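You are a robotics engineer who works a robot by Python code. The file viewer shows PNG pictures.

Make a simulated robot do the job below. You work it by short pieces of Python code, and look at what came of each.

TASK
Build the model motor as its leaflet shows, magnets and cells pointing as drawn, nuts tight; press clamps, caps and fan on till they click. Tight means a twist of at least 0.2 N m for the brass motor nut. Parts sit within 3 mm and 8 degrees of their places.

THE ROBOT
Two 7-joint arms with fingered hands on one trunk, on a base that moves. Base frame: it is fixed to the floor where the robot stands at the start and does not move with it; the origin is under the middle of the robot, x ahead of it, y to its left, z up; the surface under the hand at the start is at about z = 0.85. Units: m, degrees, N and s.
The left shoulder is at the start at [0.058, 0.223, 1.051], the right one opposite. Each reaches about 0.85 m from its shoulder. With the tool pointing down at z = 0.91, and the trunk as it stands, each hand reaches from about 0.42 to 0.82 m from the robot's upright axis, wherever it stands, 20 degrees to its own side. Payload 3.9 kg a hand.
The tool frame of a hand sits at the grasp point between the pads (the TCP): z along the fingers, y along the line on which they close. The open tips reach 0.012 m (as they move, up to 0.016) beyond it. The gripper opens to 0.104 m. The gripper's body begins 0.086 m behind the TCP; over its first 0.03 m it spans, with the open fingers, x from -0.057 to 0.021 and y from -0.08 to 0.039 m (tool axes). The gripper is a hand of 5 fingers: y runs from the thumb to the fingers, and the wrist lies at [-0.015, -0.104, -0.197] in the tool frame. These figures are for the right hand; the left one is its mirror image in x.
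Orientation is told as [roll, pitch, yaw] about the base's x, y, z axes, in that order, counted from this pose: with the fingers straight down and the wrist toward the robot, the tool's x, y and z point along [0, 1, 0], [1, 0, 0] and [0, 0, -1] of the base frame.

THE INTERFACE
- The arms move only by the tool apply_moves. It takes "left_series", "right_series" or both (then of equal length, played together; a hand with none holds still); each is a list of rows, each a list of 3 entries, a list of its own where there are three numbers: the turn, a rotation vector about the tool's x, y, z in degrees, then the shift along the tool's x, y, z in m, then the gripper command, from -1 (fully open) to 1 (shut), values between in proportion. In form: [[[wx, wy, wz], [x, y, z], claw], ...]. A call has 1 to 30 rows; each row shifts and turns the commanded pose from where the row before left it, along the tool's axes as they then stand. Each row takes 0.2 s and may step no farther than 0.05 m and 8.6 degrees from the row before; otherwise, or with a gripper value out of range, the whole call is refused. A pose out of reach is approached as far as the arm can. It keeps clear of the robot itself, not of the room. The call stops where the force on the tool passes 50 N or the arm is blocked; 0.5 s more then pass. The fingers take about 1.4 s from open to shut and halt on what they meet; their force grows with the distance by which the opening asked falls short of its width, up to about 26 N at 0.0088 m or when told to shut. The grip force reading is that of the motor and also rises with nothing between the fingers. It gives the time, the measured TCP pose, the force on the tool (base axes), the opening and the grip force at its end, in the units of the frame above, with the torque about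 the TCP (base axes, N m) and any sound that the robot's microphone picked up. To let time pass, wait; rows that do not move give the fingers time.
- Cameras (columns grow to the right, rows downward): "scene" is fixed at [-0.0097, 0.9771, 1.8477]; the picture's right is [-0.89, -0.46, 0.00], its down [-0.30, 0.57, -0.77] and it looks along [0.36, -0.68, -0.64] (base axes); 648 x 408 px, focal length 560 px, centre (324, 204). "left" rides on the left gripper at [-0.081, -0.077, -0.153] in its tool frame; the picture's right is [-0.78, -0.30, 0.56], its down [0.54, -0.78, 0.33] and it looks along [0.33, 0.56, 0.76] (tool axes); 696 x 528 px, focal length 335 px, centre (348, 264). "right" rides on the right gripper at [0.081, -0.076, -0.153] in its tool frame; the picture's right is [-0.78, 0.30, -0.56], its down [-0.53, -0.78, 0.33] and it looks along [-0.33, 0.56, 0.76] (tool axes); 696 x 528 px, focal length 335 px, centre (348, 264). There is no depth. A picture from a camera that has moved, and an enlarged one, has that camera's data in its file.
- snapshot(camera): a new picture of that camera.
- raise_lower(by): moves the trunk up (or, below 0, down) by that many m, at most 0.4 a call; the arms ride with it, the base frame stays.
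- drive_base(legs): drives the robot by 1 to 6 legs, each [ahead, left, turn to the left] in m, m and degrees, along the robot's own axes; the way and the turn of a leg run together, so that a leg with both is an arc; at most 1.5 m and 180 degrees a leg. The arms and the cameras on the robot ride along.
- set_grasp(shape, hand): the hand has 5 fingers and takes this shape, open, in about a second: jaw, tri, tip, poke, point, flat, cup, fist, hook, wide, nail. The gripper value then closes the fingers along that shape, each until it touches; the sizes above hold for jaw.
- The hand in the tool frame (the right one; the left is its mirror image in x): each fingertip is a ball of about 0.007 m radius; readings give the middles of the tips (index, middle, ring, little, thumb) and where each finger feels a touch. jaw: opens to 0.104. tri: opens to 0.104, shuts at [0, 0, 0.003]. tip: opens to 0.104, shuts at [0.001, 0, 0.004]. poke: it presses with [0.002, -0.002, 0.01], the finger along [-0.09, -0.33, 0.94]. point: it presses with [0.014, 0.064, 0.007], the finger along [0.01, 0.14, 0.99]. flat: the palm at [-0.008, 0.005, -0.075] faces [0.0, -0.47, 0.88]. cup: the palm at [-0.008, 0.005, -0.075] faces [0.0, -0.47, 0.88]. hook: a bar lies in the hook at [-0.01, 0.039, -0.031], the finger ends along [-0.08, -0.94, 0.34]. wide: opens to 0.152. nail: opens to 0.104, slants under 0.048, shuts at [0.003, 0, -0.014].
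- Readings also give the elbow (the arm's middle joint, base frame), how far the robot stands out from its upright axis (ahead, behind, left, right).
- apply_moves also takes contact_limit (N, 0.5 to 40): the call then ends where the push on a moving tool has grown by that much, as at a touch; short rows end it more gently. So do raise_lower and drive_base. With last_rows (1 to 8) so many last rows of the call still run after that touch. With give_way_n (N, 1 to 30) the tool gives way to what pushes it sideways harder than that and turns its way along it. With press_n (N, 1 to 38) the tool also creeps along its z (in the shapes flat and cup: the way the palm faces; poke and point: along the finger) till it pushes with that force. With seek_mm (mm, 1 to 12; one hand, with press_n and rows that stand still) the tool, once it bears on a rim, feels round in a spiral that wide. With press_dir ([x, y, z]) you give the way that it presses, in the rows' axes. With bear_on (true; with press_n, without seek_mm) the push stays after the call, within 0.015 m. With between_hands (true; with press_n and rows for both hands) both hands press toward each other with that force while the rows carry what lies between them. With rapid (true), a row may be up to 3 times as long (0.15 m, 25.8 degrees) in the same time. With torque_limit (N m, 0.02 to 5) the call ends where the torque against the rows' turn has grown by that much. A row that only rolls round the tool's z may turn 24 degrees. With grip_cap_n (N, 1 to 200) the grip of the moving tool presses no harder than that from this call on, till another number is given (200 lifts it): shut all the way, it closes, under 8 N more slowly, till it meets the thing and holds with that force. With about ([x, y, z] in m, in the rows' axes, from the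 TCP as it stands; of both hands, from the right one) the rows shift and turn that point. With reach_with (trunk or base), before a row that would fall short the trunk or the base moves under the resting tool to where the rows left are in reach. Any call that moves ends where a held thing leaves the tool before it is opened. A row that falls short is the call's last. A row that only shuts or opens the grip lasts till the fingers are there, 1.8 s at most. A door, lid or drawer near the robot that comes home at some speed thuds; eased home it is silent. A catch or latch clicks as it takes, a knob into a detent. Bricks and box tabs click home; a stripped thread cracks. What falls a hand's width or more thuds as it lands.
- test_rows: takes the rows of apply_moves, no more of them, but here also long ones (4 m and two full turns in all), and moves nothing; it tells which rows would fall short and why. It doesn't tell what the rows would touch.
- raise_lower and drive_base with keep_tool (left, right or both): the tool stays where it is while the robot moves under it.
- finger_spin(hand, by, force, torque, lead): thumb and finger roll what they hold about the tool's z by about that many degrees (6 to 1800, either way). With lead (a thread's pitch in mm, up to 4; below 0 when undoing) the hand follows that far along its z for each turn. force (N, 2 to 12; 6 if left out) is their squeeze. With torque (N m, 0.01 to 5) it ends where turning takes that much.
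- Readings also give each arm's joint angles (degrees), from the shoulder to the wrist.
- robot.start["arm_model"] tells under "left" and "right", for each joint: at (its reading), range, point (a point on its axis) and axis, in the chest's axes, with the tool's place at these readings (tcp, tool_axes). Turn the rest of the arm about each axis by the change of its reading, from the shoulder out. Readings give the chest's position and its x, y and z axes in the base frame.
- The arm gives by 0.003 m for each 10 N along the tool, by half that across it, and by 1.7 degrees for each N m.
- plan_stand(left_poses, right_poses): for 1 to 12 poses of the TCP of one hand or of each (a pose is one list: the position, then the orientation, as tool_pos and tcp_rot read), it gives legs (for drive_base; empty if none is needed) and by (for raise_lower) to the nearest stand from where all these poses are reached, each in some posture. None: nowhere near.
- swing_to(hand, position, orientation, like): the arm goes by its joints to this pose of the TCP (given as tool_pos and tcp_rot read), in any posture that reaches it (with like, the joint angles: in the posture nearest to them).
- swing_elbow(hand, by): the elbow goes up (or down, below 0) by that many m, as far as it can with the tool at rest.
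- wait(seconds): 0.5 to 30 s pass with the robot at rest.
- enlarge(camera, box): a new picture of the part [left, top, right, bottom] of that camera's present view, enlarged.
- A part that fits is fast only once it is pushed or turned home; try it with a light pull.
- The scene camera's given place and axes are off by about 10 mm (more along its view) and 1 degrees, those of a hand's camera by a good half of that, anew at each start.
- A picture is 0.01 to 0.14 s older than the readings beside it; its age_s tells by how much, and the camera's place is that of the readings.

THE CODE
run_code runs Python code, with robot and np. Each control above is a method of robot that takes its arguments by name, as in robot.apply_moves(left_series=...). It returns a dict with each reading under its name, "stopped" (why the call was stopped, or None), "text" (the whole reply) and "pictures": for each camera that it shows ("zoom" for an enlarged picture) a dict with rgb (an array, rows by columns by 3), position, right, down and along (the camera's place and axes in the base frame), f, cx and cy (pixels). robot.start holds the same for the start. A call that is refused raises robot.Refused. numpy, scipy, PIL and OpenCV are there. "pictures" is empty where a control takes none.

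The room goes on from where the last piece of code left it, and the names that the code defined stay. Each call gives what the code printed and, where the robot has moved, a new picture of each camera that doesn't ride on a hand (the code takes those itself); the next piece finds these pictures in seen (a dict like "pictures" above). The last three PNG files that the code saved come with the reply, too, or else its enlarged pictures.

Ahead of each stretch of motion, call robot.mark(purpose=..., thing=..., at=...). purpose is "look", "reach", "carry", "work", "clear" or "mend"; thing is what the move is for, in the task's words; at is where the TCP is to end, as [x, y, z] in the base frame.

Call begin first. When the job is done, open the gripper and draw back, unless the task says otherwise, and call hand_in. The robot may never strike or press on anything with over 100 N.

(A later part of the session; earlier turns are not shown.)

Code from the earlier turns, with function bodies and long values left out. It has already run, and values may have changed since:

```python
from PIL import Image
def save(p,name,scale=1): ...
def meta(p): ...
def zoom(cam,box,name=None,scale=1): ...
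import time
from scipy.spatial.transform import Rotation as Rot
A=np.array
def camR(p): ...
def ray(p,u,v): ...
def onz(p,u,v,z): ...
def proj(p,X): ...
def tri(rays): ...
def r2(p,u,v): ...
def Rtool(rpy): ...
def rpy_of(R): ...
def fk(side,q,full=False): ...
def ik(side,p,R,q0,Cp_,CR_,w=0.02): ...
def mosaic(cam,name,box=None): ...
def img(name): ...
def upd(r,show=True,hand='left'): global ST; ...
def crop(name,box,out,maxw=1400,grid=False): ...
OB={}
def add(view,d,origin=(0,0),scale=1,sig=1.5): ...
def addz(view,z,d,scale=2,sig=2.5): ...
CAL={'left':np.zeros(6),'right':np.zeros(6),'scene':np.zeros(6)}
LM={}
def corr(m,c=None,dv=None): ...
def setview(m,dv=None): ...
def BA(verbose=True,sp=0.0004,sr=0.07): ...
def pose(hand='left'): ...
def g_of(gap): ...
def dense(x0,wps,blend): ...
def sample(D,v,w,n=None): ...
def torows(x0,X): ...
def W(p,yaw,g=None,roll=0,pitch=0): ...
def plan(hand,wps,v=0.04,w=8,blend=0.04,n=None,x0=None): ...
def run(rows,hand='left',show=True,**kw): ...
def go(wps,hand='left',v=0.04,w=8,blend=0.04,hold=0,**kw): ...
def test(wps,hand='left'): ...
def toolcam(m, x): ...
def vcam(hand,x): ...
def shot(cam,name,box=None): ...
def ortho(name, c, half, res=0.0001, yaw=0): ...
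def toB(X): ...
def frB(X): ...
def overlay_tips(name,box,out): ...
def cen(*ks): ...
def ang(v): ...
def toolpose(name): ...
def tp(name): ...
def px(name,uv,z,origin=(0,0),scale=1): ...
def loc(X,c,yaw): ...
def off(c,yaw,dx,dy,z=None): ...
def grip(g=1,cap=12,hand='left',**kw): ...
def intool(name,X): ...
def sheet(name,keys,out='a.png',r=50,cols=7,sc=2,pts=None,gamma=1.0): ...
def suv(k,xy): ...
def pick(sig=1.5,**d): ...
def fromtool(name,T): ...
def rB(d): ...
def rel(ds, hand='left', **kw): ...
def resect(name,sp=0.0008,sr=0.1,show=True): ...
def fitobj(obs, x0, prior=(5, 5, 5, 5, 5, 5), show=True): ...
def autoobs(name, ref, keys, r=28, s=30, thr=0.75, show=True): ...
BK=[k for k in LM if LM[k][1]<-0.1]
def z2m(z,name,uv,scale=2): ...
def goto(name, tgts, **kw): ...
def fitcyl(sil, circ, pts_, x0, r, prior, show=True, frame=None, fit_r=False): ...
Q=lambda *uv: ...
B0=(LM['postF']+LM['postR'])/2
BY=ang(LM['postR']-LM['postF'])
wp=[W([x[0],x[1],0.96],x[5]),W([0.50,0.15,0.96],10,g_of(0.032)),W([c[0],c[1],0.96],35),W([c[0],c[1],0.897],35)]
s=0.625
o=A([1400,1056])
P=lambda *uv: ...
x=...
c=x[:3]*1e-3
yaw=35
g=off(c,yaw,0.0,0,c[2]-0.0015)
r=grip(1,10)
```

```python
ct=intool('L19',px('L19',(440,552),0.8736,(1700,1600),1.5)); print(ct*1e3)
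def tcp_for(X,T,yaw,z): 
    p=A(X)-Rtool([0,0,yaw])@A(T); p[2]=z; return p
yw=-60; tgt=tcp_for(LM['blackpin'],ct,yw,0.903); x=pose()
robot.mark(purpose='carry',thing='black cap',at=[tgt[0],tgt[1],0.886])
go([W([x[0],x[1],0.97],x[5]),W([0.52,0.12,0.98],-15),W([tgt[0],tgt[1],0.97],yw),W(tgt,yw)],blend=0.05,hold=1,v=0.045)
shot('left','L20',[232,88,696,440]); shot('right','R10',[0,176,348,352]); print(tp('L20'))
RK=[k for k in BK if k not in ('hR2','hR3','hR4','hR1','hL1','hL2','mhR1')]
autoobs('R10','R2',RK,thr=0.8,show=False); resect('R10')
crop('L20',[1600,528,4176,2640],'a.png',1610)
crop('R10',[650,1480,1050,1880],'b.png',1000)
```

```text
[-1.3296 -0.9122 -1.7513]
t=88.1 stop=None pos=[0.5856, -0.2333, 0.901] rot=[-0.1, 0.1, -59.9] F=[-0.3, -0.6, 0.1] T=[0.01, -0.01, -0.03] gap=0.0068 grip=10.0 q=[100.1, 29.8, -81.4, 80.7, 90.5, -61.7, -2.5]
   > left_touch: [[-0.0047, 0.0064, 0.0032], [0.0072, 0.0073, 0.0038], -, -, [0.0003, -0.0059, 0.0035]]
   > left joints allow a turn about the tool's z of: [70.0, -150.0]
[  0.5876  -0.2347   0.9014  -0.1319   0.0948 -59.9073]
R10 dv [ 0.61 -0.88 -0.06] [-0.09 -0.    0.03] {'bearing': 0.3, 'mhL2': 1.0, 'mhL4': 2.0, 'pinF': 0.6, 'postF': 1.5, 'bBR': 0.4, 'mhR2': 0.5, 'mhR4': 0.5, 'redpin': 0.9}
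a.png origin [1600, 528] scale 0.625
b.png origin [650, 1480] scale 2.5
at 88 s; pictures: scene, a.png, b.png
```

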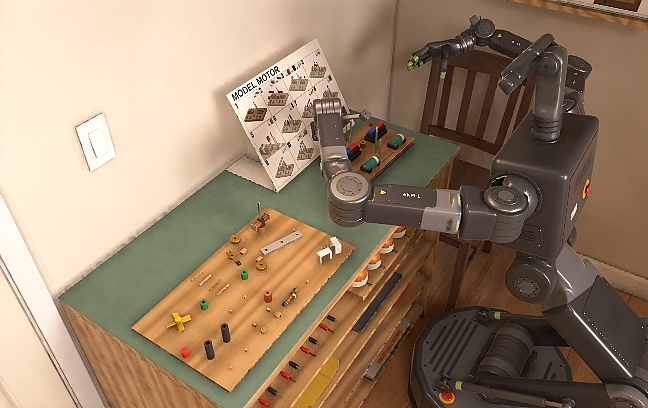

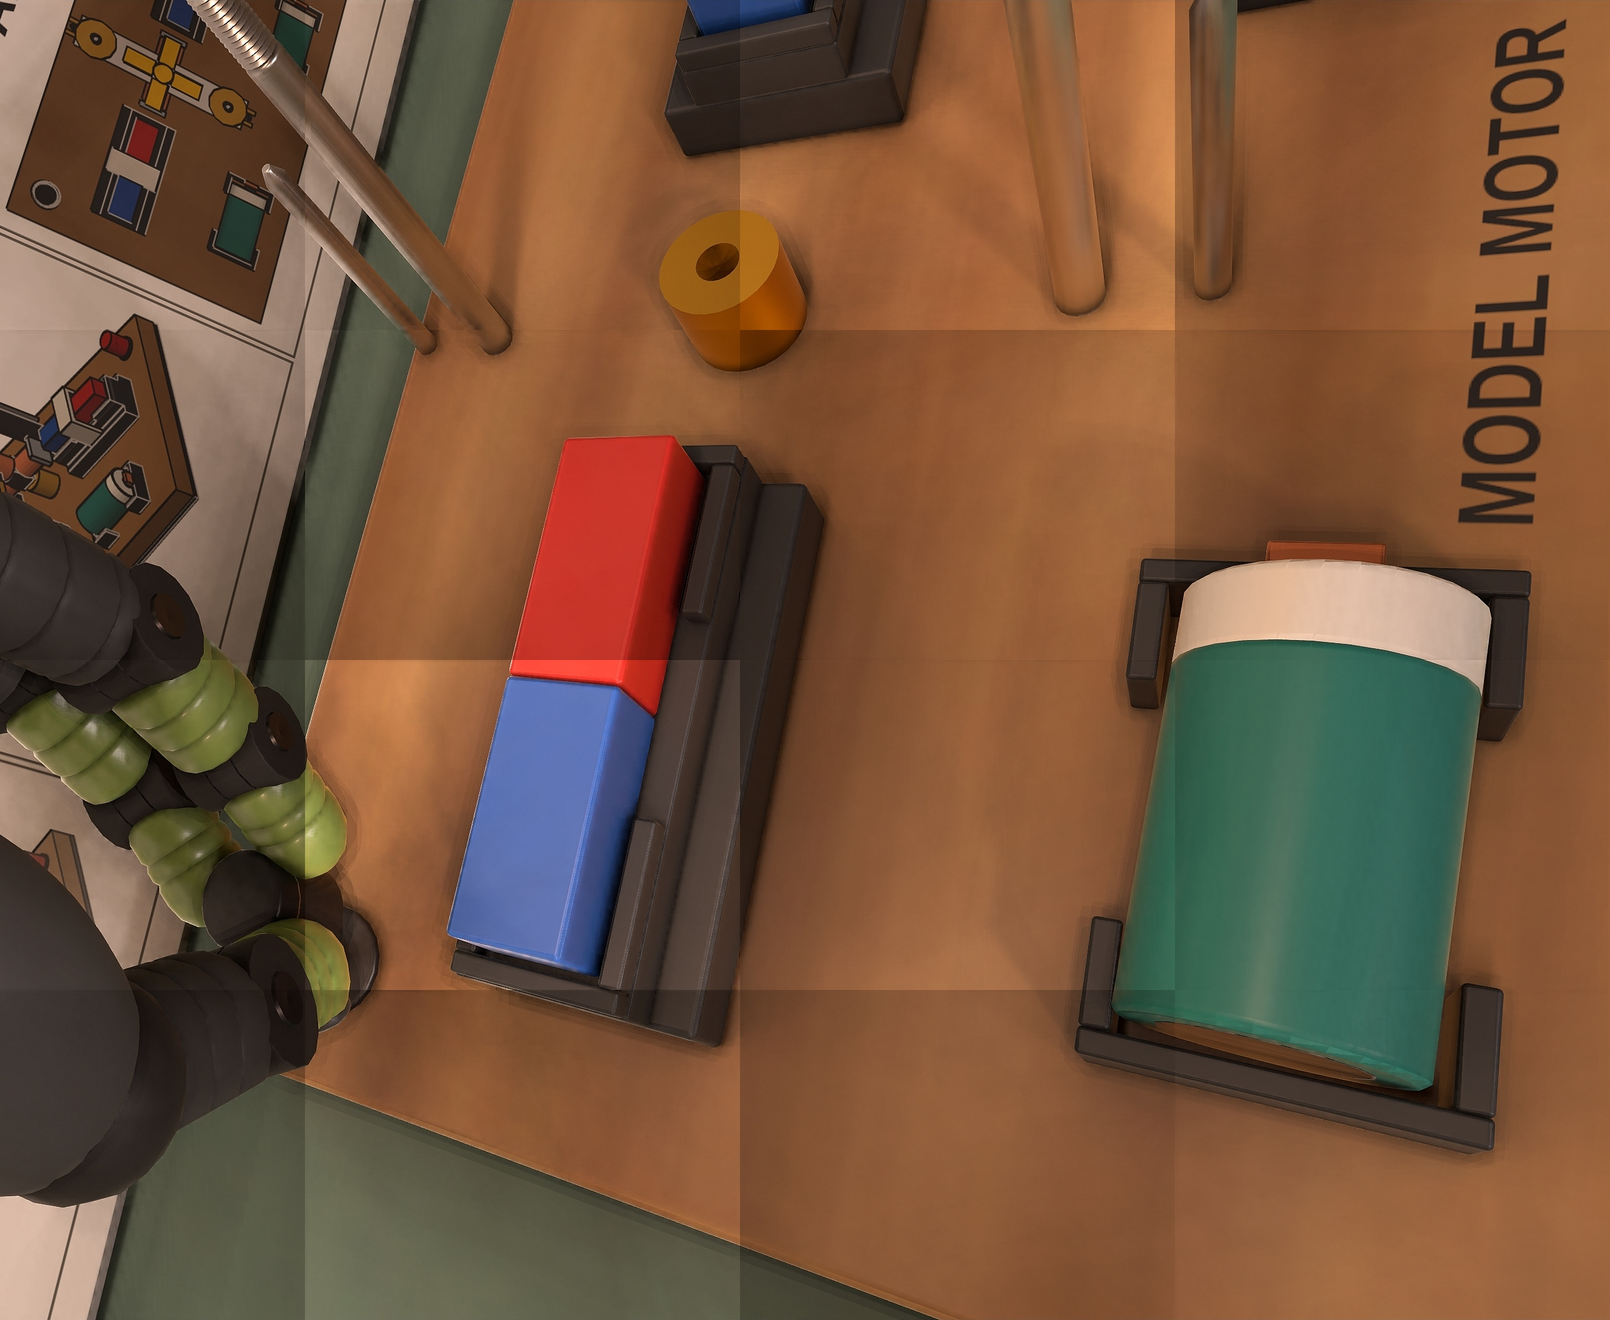

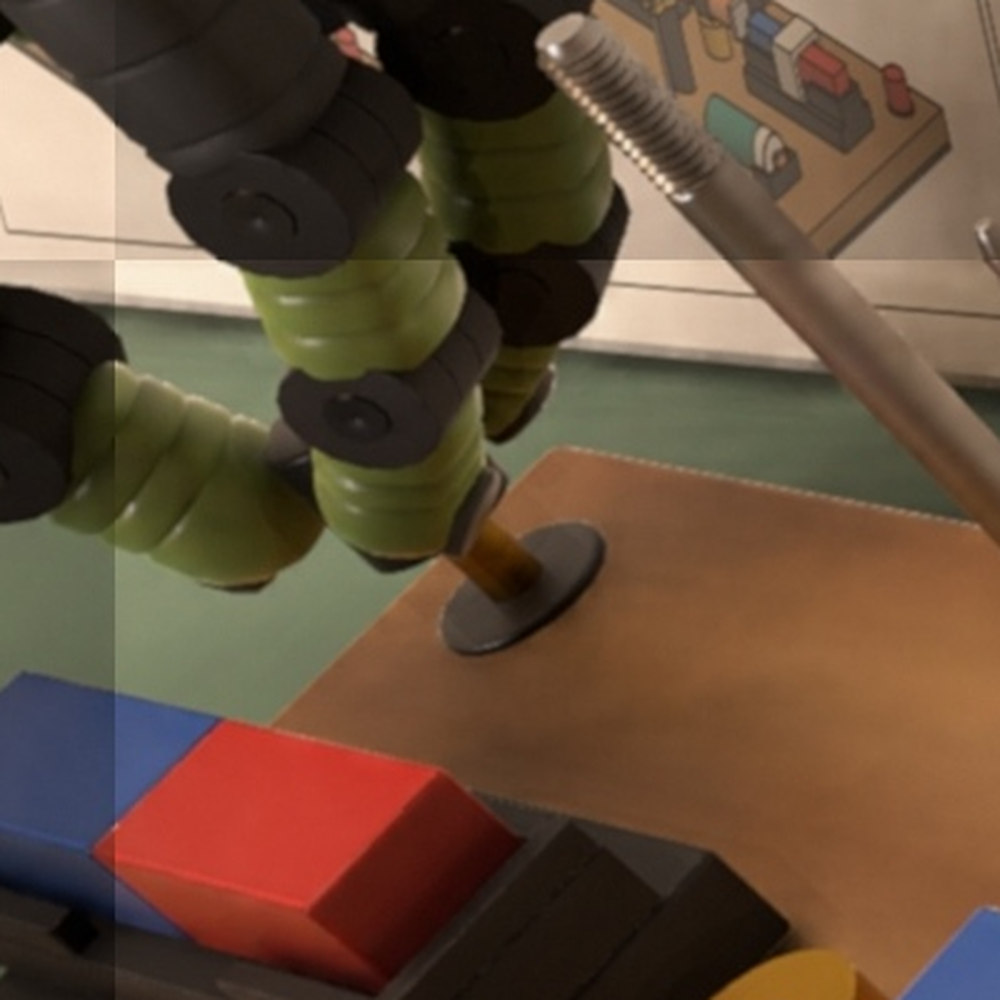

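```python
add('L20',dict(bearing=(717,261),pinR=(266,168),hL3=(1141,560),hL4=(1531,572),mhL3=(739,447)),(1600,528),0.625,sig=2.5); resect('L20')
sheet('L20',['bearing','pinR','hL1','hL2','hL3','hL4','mhL1','mhL3','mhL4','tabL'],r=60,cols=5,gamma=0.7)
def cropg(name,box,out,maxw=1000,gamma=0.6):
    s=crop(name,box,out,maxw); a=np.asarray(Image.open(out)); Image.fromarray((255*(a/255.)**gamma).astype(np.uint8)).save(out); return s
cropg('L20',[1850,1800,2250,2200],'b.png',1000)
```

```text
L20 dv [-0.25 -2.23 -2.12] [-0.02 -0.01 -0.14] {'bearing': 1.5, 'pinR': 2.4, 'hL3': 11.3, 'hL4': 5.5, 'mhL3': 3.9}
b.png origin [1850, 1800] scale 2.5
at 88 s; pictures: a.png, b.png
```

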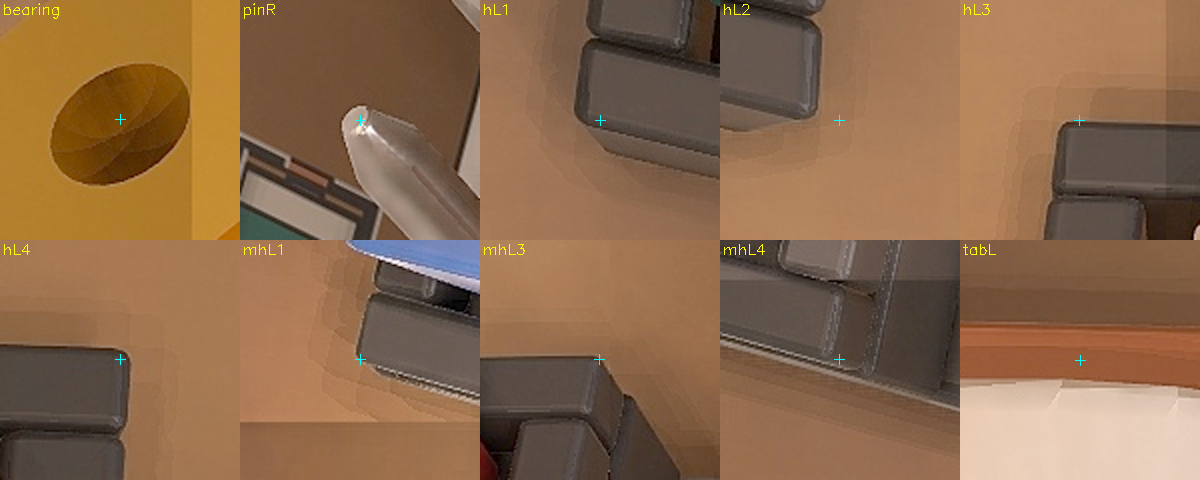

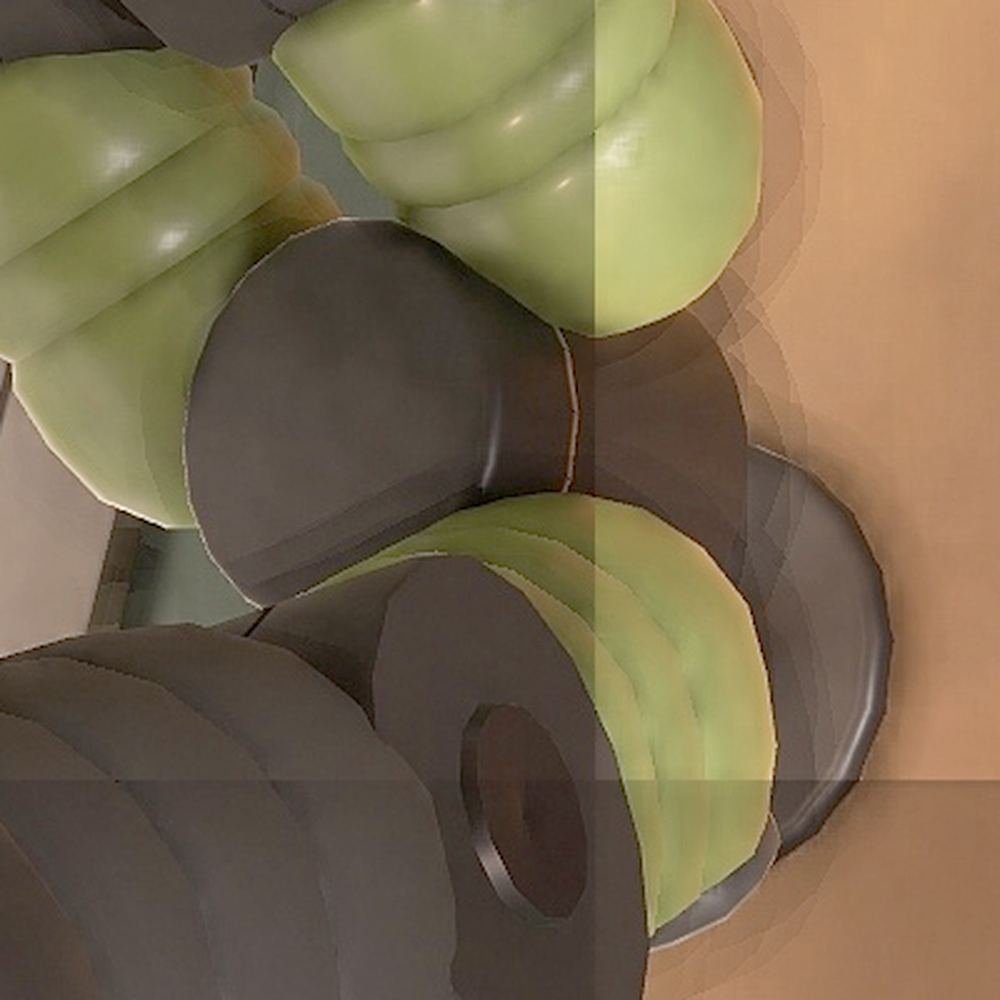

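```python
pick(bearing=(120,125),pinR=(355,119)); pick(sig=2.5,hL1=(576,120),hL2=(817,116),hL3=(1058,122),hL4=(130,350),mhL1=(357,359),mhL3=(598,356),mhL4=(833,358))
add('L20',dict(gL_rf=(566,438),gL_rn=(672,435),gL_bf=(447,935),gL_bn=(566,959)),(1600,528),0.625,sig=2.5)
add('L17',dict(gL_rf=(435,446),gL_rn=(467,526),gR_bf=(954,42),gR_bn=(1019,112)),(1500,600),1500/1800,sig=2.5)
add('R10',dict(gL_rf=(443,769),gL_rn=(311,912),gL_bf=(21,672)),(650,1480),2.5,sig=2)
BA(True,sp=0.0008,sr=0.09)
B0=(LM['postF']+LM['postR'])/2; BY=ang(LM['postR']-LM['postF']); print(B0,BY)
for k in sorted(LM):
    if LM[k][1]<-0.1: print(k,np.round(toB(LM[k])*1e3,1),end='; ')
print(tp('L20'))
s=2.5;o=A([1850,1800]); P=lambda *uv:o+A(uv)/s
circ=[('L20',-0.5,7.4,P(*uv)) for uv in [(184,440),(205,335),(265,255),(350,217),(210,550)]]+[('L20',-15.5,7.5,P(*uv)) for uv in [(748,440),(725,355),(745,540)]]+[('L20',0,6.9,P(497,420))]
zc=tp('L20')[2]*1e3+1.7
x=fitcyl([],circ,[],[46,115,zc,0,0,0],7.5,(5,5,0.3,3,3,.01),frame=frB)
Rm=Rot.from_euler('xyz',x[3:6],degrees=True); print('bottom',x[:3]+Rm.apply([0,0,-15.5]))
print('washer edge',[np.round(toB(px('L20',uv,0.872,o,s))*1e3,1) for uv in [(760,447),(850,510),(890,630),(860,780),(790,850)]])
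```

```text
left mm [ 6.28 -2.    2.5 ] deg [-0.12  -0.002 -0.124] sd [0.89 0.84 0.95] [0.079 0.08  0.06 ]
right mm [ 6.37  1.37 -0.2 ] deg [ 0.073 -0.27   0.07 ] sd [1.01 1.04 1.09] [0.081 0.09  0.067]
scene mm [ 9.25 -2.79  1.09] deg [-0.664  0.234  0.476] sd [4.73 6.19 4.01] [0.226 0.179 0.192]
L0 42 rms 1.14 dv [-0.35 -0.2   0.26] [-0.04 -0.01 -0.06] [('cell1p', 4.1)]
L1 40 rms 1.36 dv [0.17 0.64 0.17] [-0.04  0.08  0.05] [('tabL', 5.4)]
L10 7 rms 1.43 dv [-0.59 -0.4   0.66] [-0.02  0.    0.02] []
L11 7 rms 1.87 dv [ 0.24 -0.68  0.41] [-0.03  0.   -0.02] []
L12 6 rms 0.5 dv [-0.56  1.16  0.83] [0.06 0.   0.02] []
L14 8 rms 2.18 dv [-0.54  0.45 -0.03] [-0.04  0.01  0.03] []
L15 5 rms 1.99 dv [-0.05  0.63 -0.2 ] [0.03 0.01 0.04] []
L16 3 rms 0.93 dv [ 0.45 -0.26 -0.07] [-0.   -0.02 -0.01] []
L17 10 rms 2.94 dv [ 0.36 -0.1  -0.01] [ 0.04 -0.12 -0.04] [('tabL', 4.1), ('mhL3', 5.5)]
L18 1 rms 0.4 dv [-0.16 -0.32 -0.22] [-0.02  0.01  0.  ] []
L2 26 rms 0.98 dv [-0.29  0.17 -0.42] [ 0.04  0.01 -0.06] []
L20 12 rms 2.79 dv [-0.17 -0.7  -1.75] [ 0.01 -0.01 -0.03] [('hL4', 6.9)]
L3 11 rms 1.14 dv [ 0.44 -0.   -0.56] [-0.02  0.    0.03] []
L5 13 rms 2.04 dv [-0.35 -0.17  1.36] [ 0.01 -0.    0.04] [('tabL', 4.2)]
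L6 8 rms 1.29 dv [ 0.71  0.46 -0.92] [0.05 0.01 0.01] []
L7 8 rms 1.47 dv [ 0.06 -0.35 -0.19] [-0.04 -0.   -0.02] []
L8 16 rms 1.39 dv [ 0.55 -0.48  0.33] [ 0.01 -0.02  0.01] []
R0 31 rms 1.58 dv [ 0.35 -0.31 -0.34] [ 0.03 -0.04  0.05] [('postF', 4.5)]
R1 25 rms 2.1 dv [0.23 0.34 1.07] [ 0.01 -0.08  0.03] [('mhL4', 5.1)]
R10 12 rms 1.04 dv [ 0.61 -0.77 -0.14] [-0.08  0.    0.04] []
R2 27 rms 1.31 dv [ 1.02 -0.15 -0.57] [-0.04  0.02 -0.1 ] []
R3 6 rms 0.9 dv [-0.38  0.32  0.21] [0.01 0.03 0.07] []
R4 17 rms 0.94 dv [-0.66  0.91 -0.15] [0.01 0.03 0.02] []
R5 12 rms 1.09 dv [-0.35  0.32  0.42] [ 0.01  0.01 -0.04] []
R6 4 rms 0.77 dv [ 0.16  0.36 -0.16] [ 0.03  0.02 -0.01] []
R7 11 rms 0.81 dv [-0.79 -0.23  0.22] [0.01 0.04 0.01] []
R8 7 rms 0.55 dv [-0.56  0.04 -0.09] [0.01 0.03 0.02] []
R9 13 rms 1.15 dv [ 0.55 -0.41 -0.21] [-0.   -0.04  0.03] []
S0 24 rms 0.98 dv [-0. -0.  0.] [ 0.  0. -0.] []
[ 0.5261 -0.3377  0.9628] -9.486134935240683
bBL [ 64.  134.3 871.4]; bBR [  63.8 -134.   871.3]; bFL [-104.3  134.5  871.3]; bearing [ -0.1   0.1 888.9]; blackpin [ 46.  114.9 883.5]; gL_bf [  7.7 107.7 905.7]; gL_rf [  8.3  38.2 905.6]; gL_rn [ -6.9  38.2 905.6]; hL1 [-58.4 102.  883.9]; hL2 [-91.4 102.  884.1]; hL3 [-58.3  44.2 883.5]; hL4 [-91.2  44.2 883. ]; hR1 [-58.5 -43.7 883.4]; hR2 [-91.7 -43.5 882.1]; hR3 [ -58.5 -101.7  884.2]; hR4 [ -91.4 -101.6  883.8]; mhL1 [ 11.4 111.5 895.8]; mhL2 [ 11.4  34.6 896.1]; mhL3 [-11.6  34.6 895.6]; mhL4 [-11.7 111.4 895.5]; mhR1 [ 11.6 -34.3 895.3]; mhR2 [  11.7 -111.4  895.5]; mhR3 [ -11.7 -111.6  895.5]; mhR4 [-11.7 -34.2 895.6]; pinF [-61.2   0.1 925.7]; pinR [ 61.   -0.4 925.4]; postF [-46.2  -0.  962.7]; postR [ 46.2  -0.  962.9]; redpin [  46.1 -115.   883.2]; tabL [-75.   45.6 889.8]; tabR [ -75.2 -100.5  889.8]; [  0.5874  -0.2355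   0.8997  -0.1175   0.0942 -59.9348]
cyl [ 44.32 109.71 901.66  -2.09   0.85   0.  ] sd [0.27 0.21 0.29 1.79 1.01 0.01] res [ 3.   3.7  2.1 -0.3  2.5  0.9  1.4  4.9  2.5]
bottom [ 44.0869 109.1462 886.1672]
washer edge [array([ 46.1, 105.8, 872. ]), array([ 41. , 107.4, 872. ]), array([ 37.7, 111.6, 872. ]), array([ 37.4, 117.5, 872. ]), array([ 39.7, 120.9, 872. ])]
at 88 s; pictures: none, as the robot has not moved
```

```python
capT=intool('L20',frB(x[:3]*1e-3)); capB=intool('L20',frB((x[:3]+Rm.apply([0,0,-15.5]))*1e-3)); print(capT*1e3,capB*1e3)
BK=[k for k in LM if LM[k][1]<-0.1]
rel([(1.8,5.5,-1.0)],v=0.004,hold=1)
def look(name,ref,box=[232,88,696,440],thr=0.7,keys=None):
    shot('left',name,box); autoobs(name,ref,keys or BK,r=40,s=45,thr=thr,show=False); resect(name); print('tool',np.round(toB(tp(name)[:3])*1e3,2),np.round(tp(name)[3:],2))
look('L21','L20')
print(toB(fromtool('L21',[capT,capB]))*1e3)
cropg('L21',[1850,1800,2250,2200],'b.png',700)
```

```text
[-0.2496  1.3675 -1.9952] [-0.7551  1.6841 13.4933]
t=88.9 stop=None pos=[0.5907, -0.2292, 0.9012] rot=[-0.1, 0.1, -59.9] F=[0.7, -0.1, -0.2] T=[-0.02, -0.01, -0.01] gap=0.0068 grip=10.5 q=[99.9, 30.2, -81.1, 80.1, 90.9, -61.9, -3.7]
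   > left_touch: [[-0.0056, 0.006, 0.0027], [0.007, 0.0072, 0.0041], -, -, [0.0006, -0.0046, 0.0031]]
   > left joints allow a turn about the tool's z of: [70.0, -150.0]
L21 dv [-0.23 -0.04 -1.  ] [0.   0.02 0.07] {'bearing': 1.2, 'hL1': 2.8, 'hL2': 1.1, 'hL3': 3.0, 'mhL3': 2.2, 'mhL4': 0.8, 'gL_bf': 1.6, 'gL_rf': 2.0, 'gL_rn': 0.7}
tool [ 46.1  117.38 899.74] [ -0.11   0.07 -59.92]
[[ 46.7788 116.1689 901.7372]
 [ 46.5557 115.5989 886.2493]]
b.png origin [1850, 1800] scale 1.75
at 89 s; pictures: scene, b.png
```

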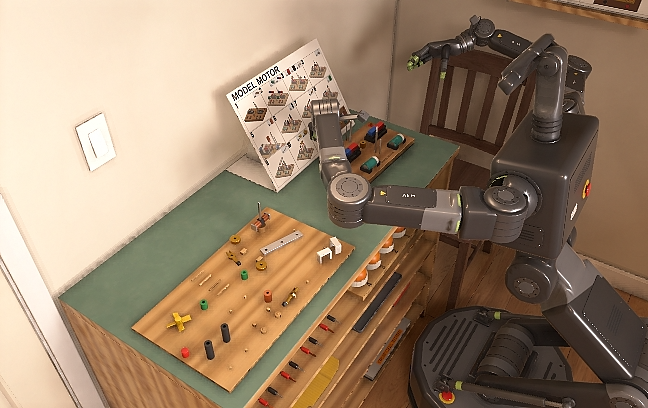

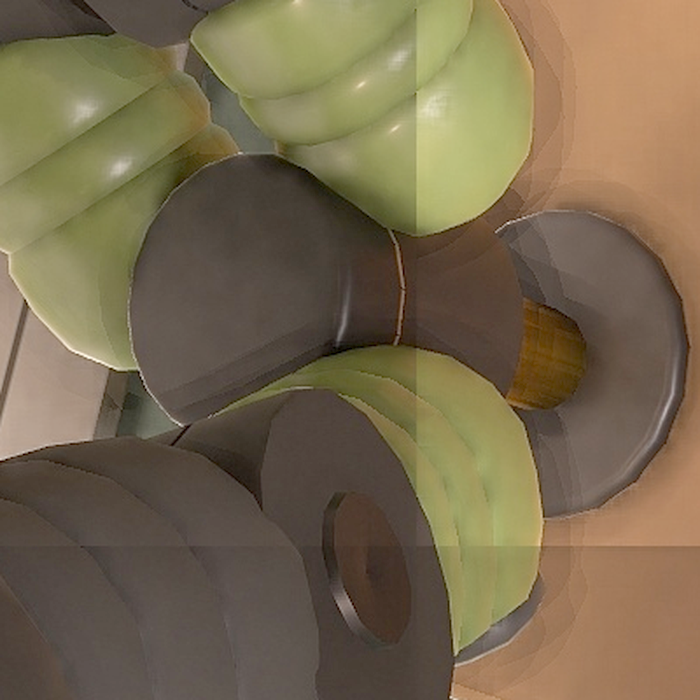

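```python
rel([(-0.6,-0.8,-1),(-0.6,-0.8,-14)],v=0.0025,blend=0.001,contact_limit=4)
look('L22','L20')
print(toB(fromtool('L22',[capT,capB]))*1e3)
cropg('L22',[1850,1800,2250,2200],'b.png',700)
```

```text
t=91.1 stop=stopped in row 8 (left hand): the force on the tool changed by as much as was asked; the commanded pose now lies on the row's line, as far along as the tool got pos=[0.5905, -0.2297, 0.8907] rot=[-0.1, 0.2, -59.9] F=[-2.1, -0.5, 0.4] T=[-0.01, 0.02, 0.02] gap=0.0061 grip=10.0 q=[98.6, 30.2, -81.3, 80.0, 90.1, -61.0, -3.9]
   > left_touch: [[-0.0048, 0.0063, 0.0016], [0.007, 0.006, 0.0044], -, -, [0.0014, -0.0054, 0.0034]]
   > left joints allow a turn about the tool's z of: [70.0, -160.0]
   > stopped in row 8 (left hand): the force on the tool changed by as much as was asked; the commanded pose now lies on the row's line, as far along as the tool got
L22 dv [ 0.71 -0.6  -0.32] [ 0.01 -0.03 -0.02] {'bearing': 0.9, 'hL1': 2.6, 'hL2': 0.9, 'hL3': 3.0, 'mhL3': 1.8, 'mhL4': 2.5, 'gL_bf': 3.1, 'gL_rf': 1.7, 'gL_rn': 2.7}
tool [ 46.35 116.71 888.07] [ -0.14   0.09 -59.93]
[[ 47.037  115.4996 890.0598]
 [ 46.8041 114.9269 874.5721]]
b.png origin [1850, 1800] scale 1.75
at 91 s; pictures: scene, b.png
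```

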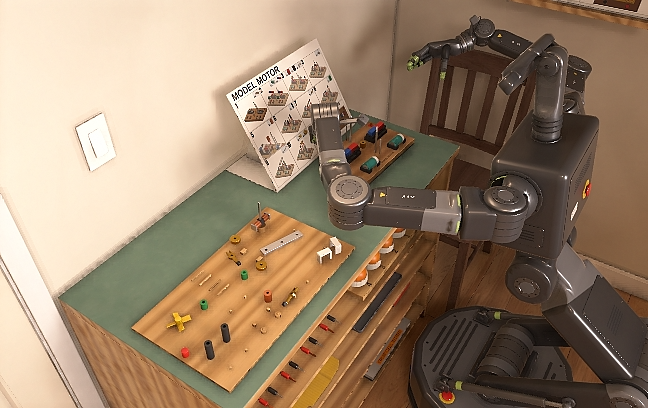

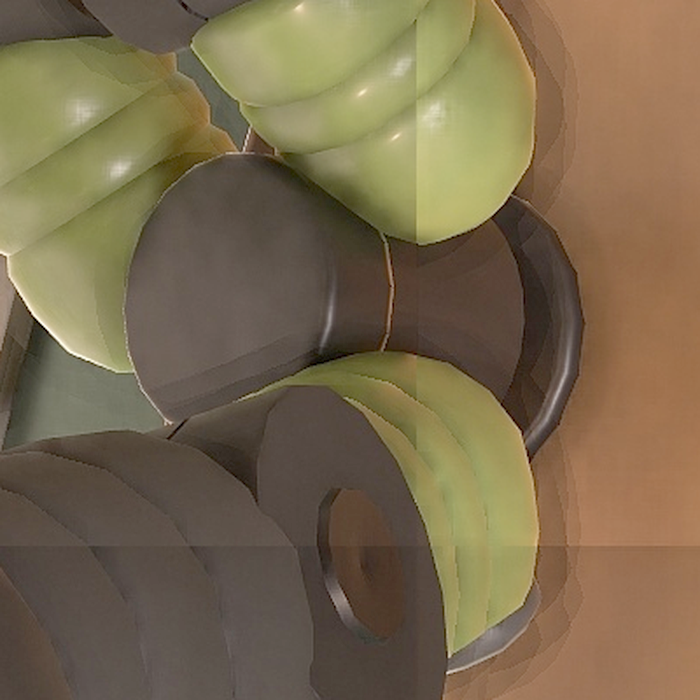

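```python
robot.mark(purpose='work',thing='black cap',at=(pose()[:3]-[0,0,0.003]).tolist())
Z=[[0,0,0],[0,0,0],1]
r=run([Z]*5,press_n=14,grip_cap_n=22)
print(r['left_fingertips'])
look('L23','L20')
print(toB(fromtool('L23',[capT,capB]))*1e3)
cropg('L23',[1850,1800,2250,2200],'b.png',700)
```

```text
t=92.4 stop=None pos=[0.5902, -0.2302, 0.8844] rot=[0.0, -0.5, -59.9] F=[-5.8, -1.3, 12.6] T=[-0.04, -0.03, 0.03] gap=0.0048 grip=21.5 q=[97.7, 30.2, -81.2, 80.0, 89.6, -60.0, -4.2]
   > left_touch: [[-0.0044, 0.005, 0.0007], [0.0027, 0.0093, 0.005], -, -, [0.002, -0.0053, 0.0019]]
   > left joints allow a turn about the tool's z of: [70.0, -160.0]
   > heard: snap
[[-0.009, 0.0051, 0.0029], [0.0047, 0.0126, 0.0037], [0.0244, -0.0043, -0.0664], [0.0373, -0.0049, -0.0701], [0.0012, -0.0102, 0.0032]]
L23 dv [-0.2  -0.53  0.08] [-0.01  0.    0.01] {'bearing': 1.3, 'hL1': 2.4, 'hL3': 2.7, 'mhL3': 2.0, 'mhL4': 2.3, 'gL_bf': 2.4, 'gL_rf': 1.8, 'gL_rn': 3.2}
tool [ 46.64 116.23 884.05] [  0.01  -0.48 -59.92]
[[ 47.309  115.0256 886.0569]
 [ 47.2062 114.3605 870.5715]]
b.png origin [1850, 1800] scale 1.75
at 92 s; pictures: scene, b.png
```

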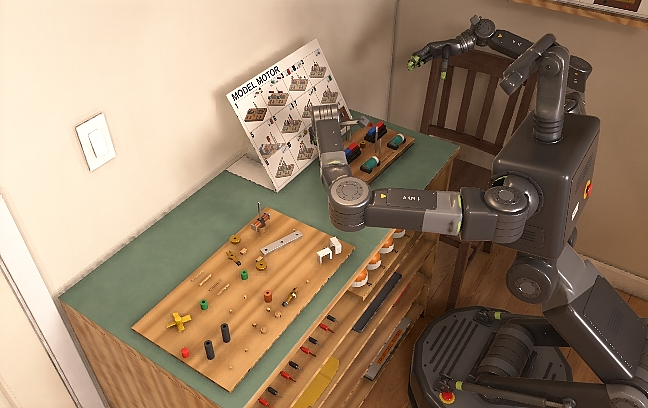

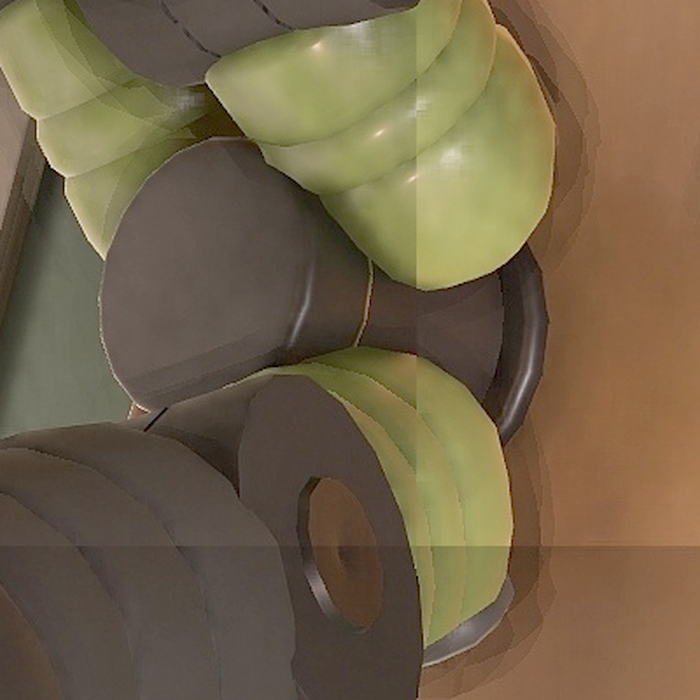

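```python
r=upd(robot.wait(seconds=0.5))
```

```text
t=92.9 stop=None pos=[0.5898, -0.2302, 0.8843] rot=[0.0, -0.4, -60.0] F=[-7.8, 0.2, 11.7] T=[0.0, -0.05, -0.02] gap=0.0053 grip=22.1 q=[97.7, 30.3, -81.1, 80.0, 89.6, -60.0, -4.2]
   > left_touch: [[-0.0051, 0.0057, 0.0021], [0.0045, 0.008, 0.0034], -, -, [0.002, -0.0054, 0.0014]]
at 93 s; pictures: scene
```

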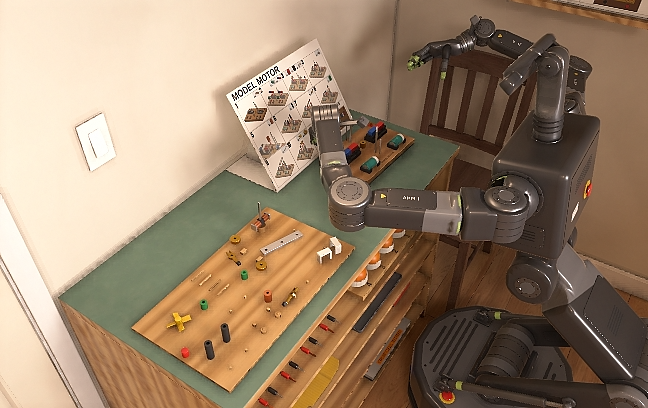

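```python
r=run([[[0,0,0],[0,0,-0.002],1],[[0,0,0],[0,0,-0.002],1],[[0,0,0],[0,0,-0.0012],1],Z,Z],grip_cap_n=5)
cropg
z=zoom('left',[308,300,375,367],'a.png',1)
```

```text
t=94.0 stop=None pos=[0.5916, -0.2298, 0.8858] rot=[0.0, -0.1, -60.2] F=[-3.3, -1.1, 6.1] T=[-0.03, -0.03, -0.02] gap=0.0058 grip=5.2 q=[97.8, 30.3, -80.9, 80.1, 89.6, -60.7, -4.3]
   > left_touch: [[-0.0058, 0.0068, 0.0041], [0.0051, 0.0085, 0.0058], -, -, [0.0011, -0.0046, 0.0029]]
   > left joints allow a turn about the tool's z of: [70.0, -160.0]
at 94 s; pictures: scene, a.png
```

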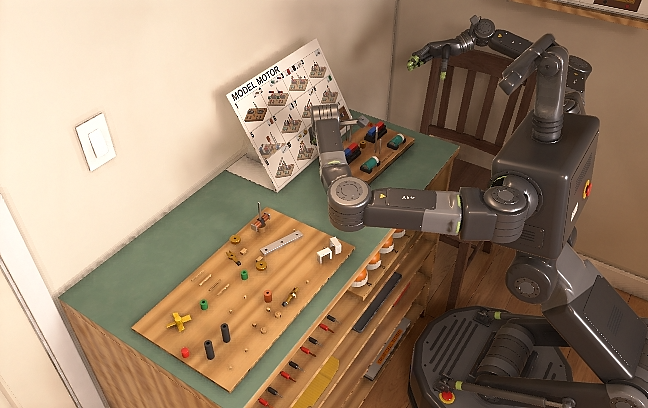

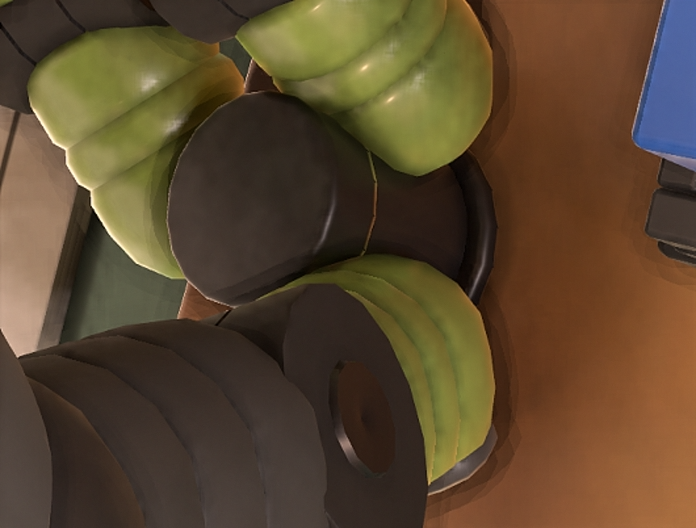

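```python
r=run([[[0,0,0],[0,0,-0.002],1]]*3+[[[0,0,0],[0,0,-0.0005],1],Z,Z])
z=zoom('left',[308,300,375,367],'a.png',1)
```

```text
t=95.3 stop=None pos=[0.5905, -0.2285, 0.8875] rot=[0.0, 0.2, -60.1] F=[-2.2, -0.3, -3.8] T=[-0.01, -0.01, -0.05] gap=0.0056 grip=5.1 q=[98.1, 30.2, -80.8, 80.2, 89.6, -61.2, -4.1]
   > left_touch: [[-0.0052, 0.0087, 0.0042], [0.0052, 0.0091, 0.0047], -, -, [-0.0002, -0.0054, 0.0022]]
   > left joints allow a turn about the tool's z of: [70.0, -160.0]
at 95 s; pictures: scene, a.png
```

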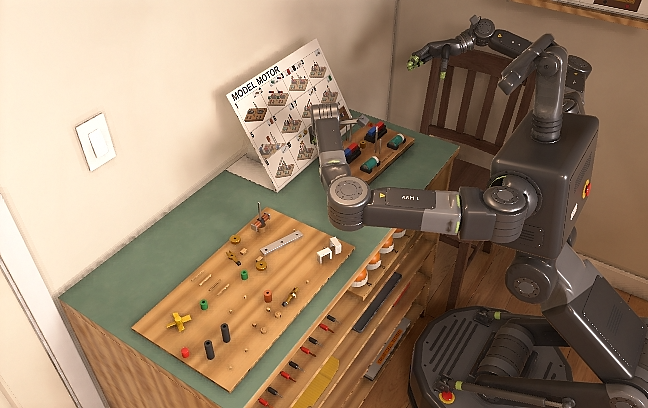

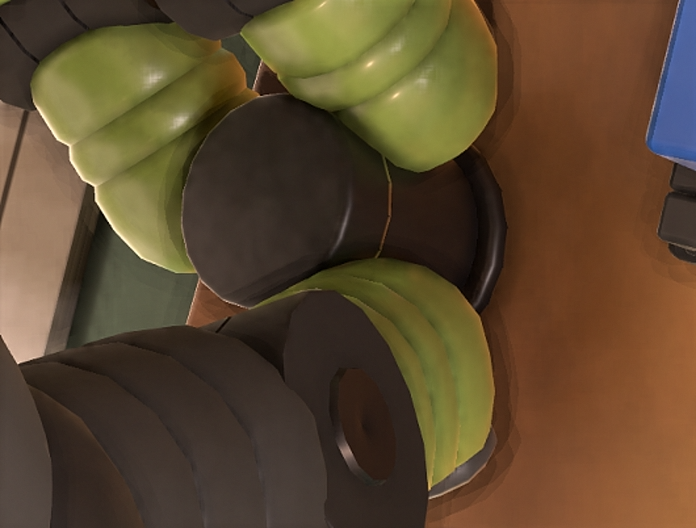

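```python
c=LM['red']; x=pose()
wp=[W([x[0],x[1],0.985],x[5]),W([0.52,0.12,0.99],0),W([c[0],c[1],0.975],60),W([c[0],c[1],0.895],60)]
robot.mark(purpose='clear',thing='black cap',at=[x[0],x[1],0.96])
grip(g_of(0.028),10)
robot.mark(purpose='reach',thing='red cap',at=[c[0],c[1],0.872])
go(wp,blend=0.05,hold=1,v=0.045)
shot('left','L24',[232,88,696,528]); print(tp('L24'))
crop('L24',[1400,528,4176,3168],'a.png',1388)
z=zoom('right',[110,255,180,308],'b.png',1)
```

```text
t=97.1 stop=None pos=[0.5895, -0.2298, 0.8876] rot=[0.0, 0.1, -60.1] F=[-0.1, -0.4, 0.9] T=[0.01, 0.02, 0.01] gap=0.027 grip=0.1 q=[98.2, 30.1, -80.8, 80.1, 89.6, -61.3, -4.1]
   > left joints allow a turn about the tool's z of: [70.0, -160.0]
t=102.9 stop=None pos=[0.5526, 0.4986, 0.8962] rot=[0.1, 0.0, 60.1] F=[0.8, -0.5, 0.3] T=[0.04, 0.04, -0.02] gap=0.0271 grip=0.1 q=[103.1, 71.6, -84.3, 43.3, 60.5, -68.1, 41.4]
   > left joints allow a turn about the tool's z of: [40.0, -30.0]
[ 0.5516  0.4987  0.8952  0.1109  0.0706 59.9754]
a.png origin [1400, 528] scale 0.5
at 103 s; pictures: scene, a.png, b.png
```

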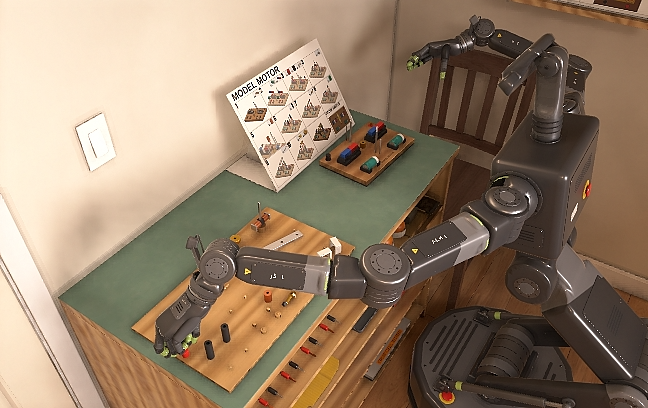

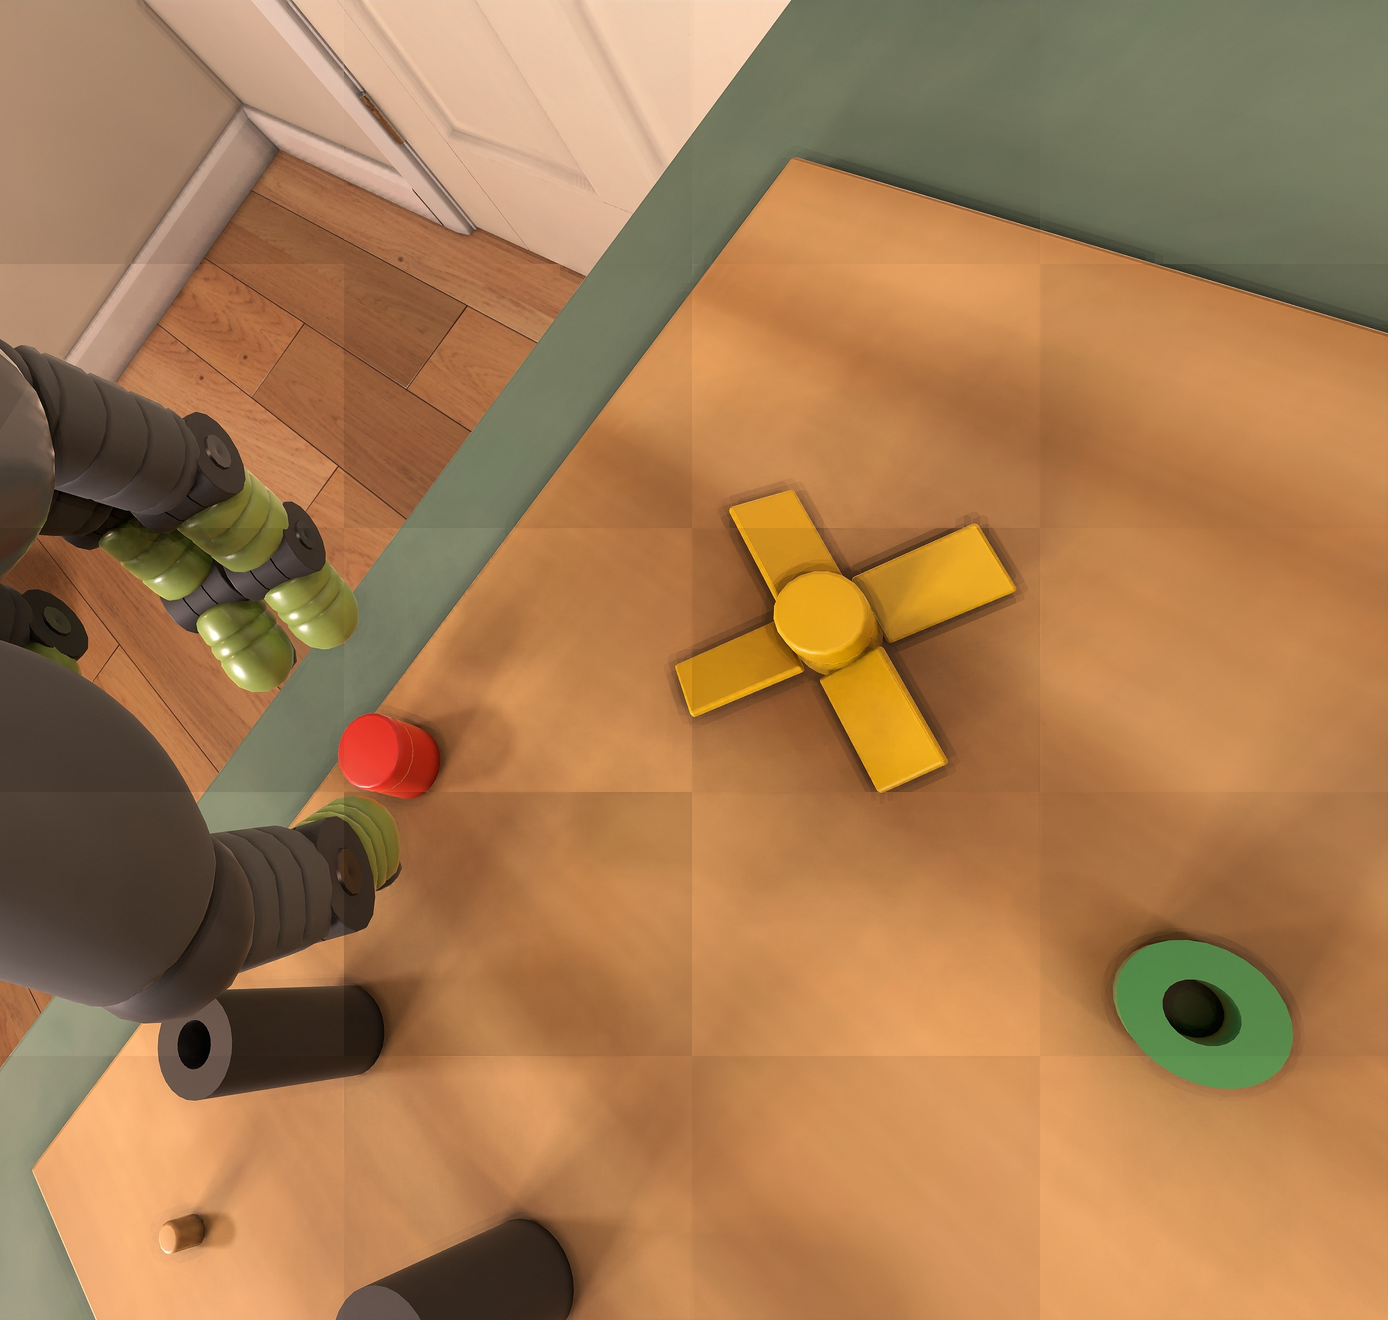

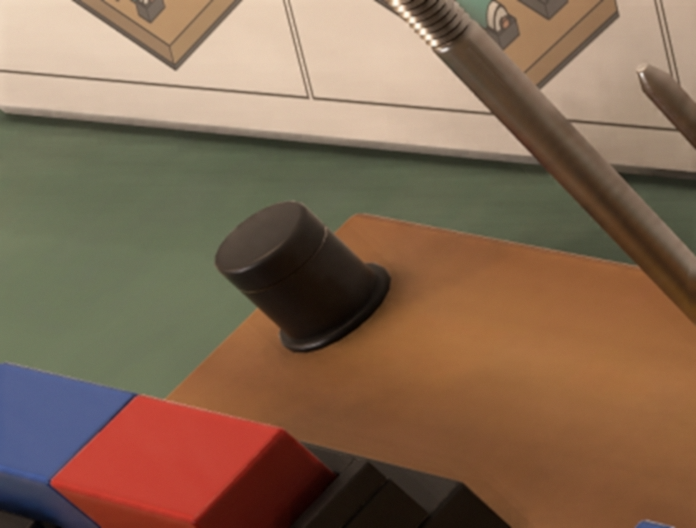

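```python
add('L24',dict(red=(369,750),fan=(821,614),green2=(1202,1013),tube2=(194,1044),peg2=(172,1238)),(1400,528),0.5,sig=2.5)
def BA2(skip=(),verbose=False):
    keep={k:v for k,v in OB.items() if k[0] in skip}
    for k in keep: del OB[k]
    try: BA(verbose,sp=0.0008,sr=0.09)
    finally: OB.update(keep)
    global B0,BY
    B0=(LM['postF']+LM['postR'])/2; BY=ang(LM['postR']-LM['postF']); print('B0',B0,BY,'cal',CAL['left']*1e3)
SKIP={'R3','R4','R5','R6','R7','R8','R9','L7','L11','L15','L21','L22','L23','L6'}
t0=time.time(); BA2(SKIP); print(time.time()-t0)
for k in ('red','fan','green2','tube1','tube2'): print(k,LM[k])
resect('L24'); print(tp('L24'))
c=LM['red']; yaw=60
g=off(c,yaw,-0.001,0,c[2]-0.0015)
goto('L24',[W([g[0],g[1],0.888],yaw),W(g,yaw)],v=0.012,blend=0.006)
r=grip(1,10); print(r['left_fingertips'])
shot('left','L25',[232,176,580,440]); autoobs('L25','L24',['fan','green2'],r=70,s=45,thr=0.5); resect('L25'); print(tp('L25'))
cropg('L25',[1850,1800,2250,2200],'b.png',1000,1)
```

```text
B0 [ 0.5264 -0.3378  0.9634] -9.533941747727537 cal [ 5.76   -2.5186  2.2217 -1.4391  0.1202 -1.8669]
8.953027725219727
red [0.5518 0.4981 0.8751]
fan [0.6156 0.4395 0.8747]
green2 [0.5922 0.3784 0.8782]
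tube1 [0.4979 0.428  0.9058]
tube2 [0.5032 0.4774 0.9058]
L24 dv [-0.25  0.44  0.33] [ 0.02  0.02 -0.01] {'red': 0.8, 'fan': 0.1, 'green2': 0.1, 'tube2': 0.4, 'peg2': 0.5}
[ 0.5514  0.4992  0.8956  0.1413  0.0596 59.9652]
t=103.7 stop=None pos=[0.5535, 0.4972, 0.874] rot=[0.2, -0.1, 60.1] F=[0.5, -0.2, -0.2] T=[-0.01, 0.0, -0.01] gap=0.0271 grip=0.0 q=[99.8, 72.5, -84.5, 45.0, 61.3, -65.9, 43.6]
   > left joints allow a turn about the tool's z of: [50.0, -30.0]
t=105.5 stop=None pos=[0.553, 0.4974, 0.8738] rot=[0.2, 0.0, 60.1] F=[0.1, 0.2, 1.0] T=[0.03, 0.01, 0.02] gap=0.0083 grip=10.1 q=[99.8, 72.6, -84.5, 45.0, 61.4, -65.9, 43.6]
   > left_touch: [[-0.0048, 0.0049, 0.0031], [0.0067, 0.006, 0.0035], -, -, [0.0, -0.0064, 0.0025]]
   > left joints allow a turn about the tool's z of: [50.0, -30.0]
[[-0.0093, 0.0082, 0.0046], [0.0096, 0.0091, 0.0046], [0.0244, -0.0064, -0.0618], [0.0355, -0.008, -0.0671], [-0.0003, -0.0122, 0.0018]]
ncc {'fan': 0.75}
L25 dv [-1.03  0.53  0.02] [0.02 0.03 0.02] {'fan': 0.7}
[ 0.55    0.4978  0.8725  0.1983  0.1016 60.0702]
b.png origin [1850, 1800] scale 2.5
at 105 s; pictures: scene, b.png
```

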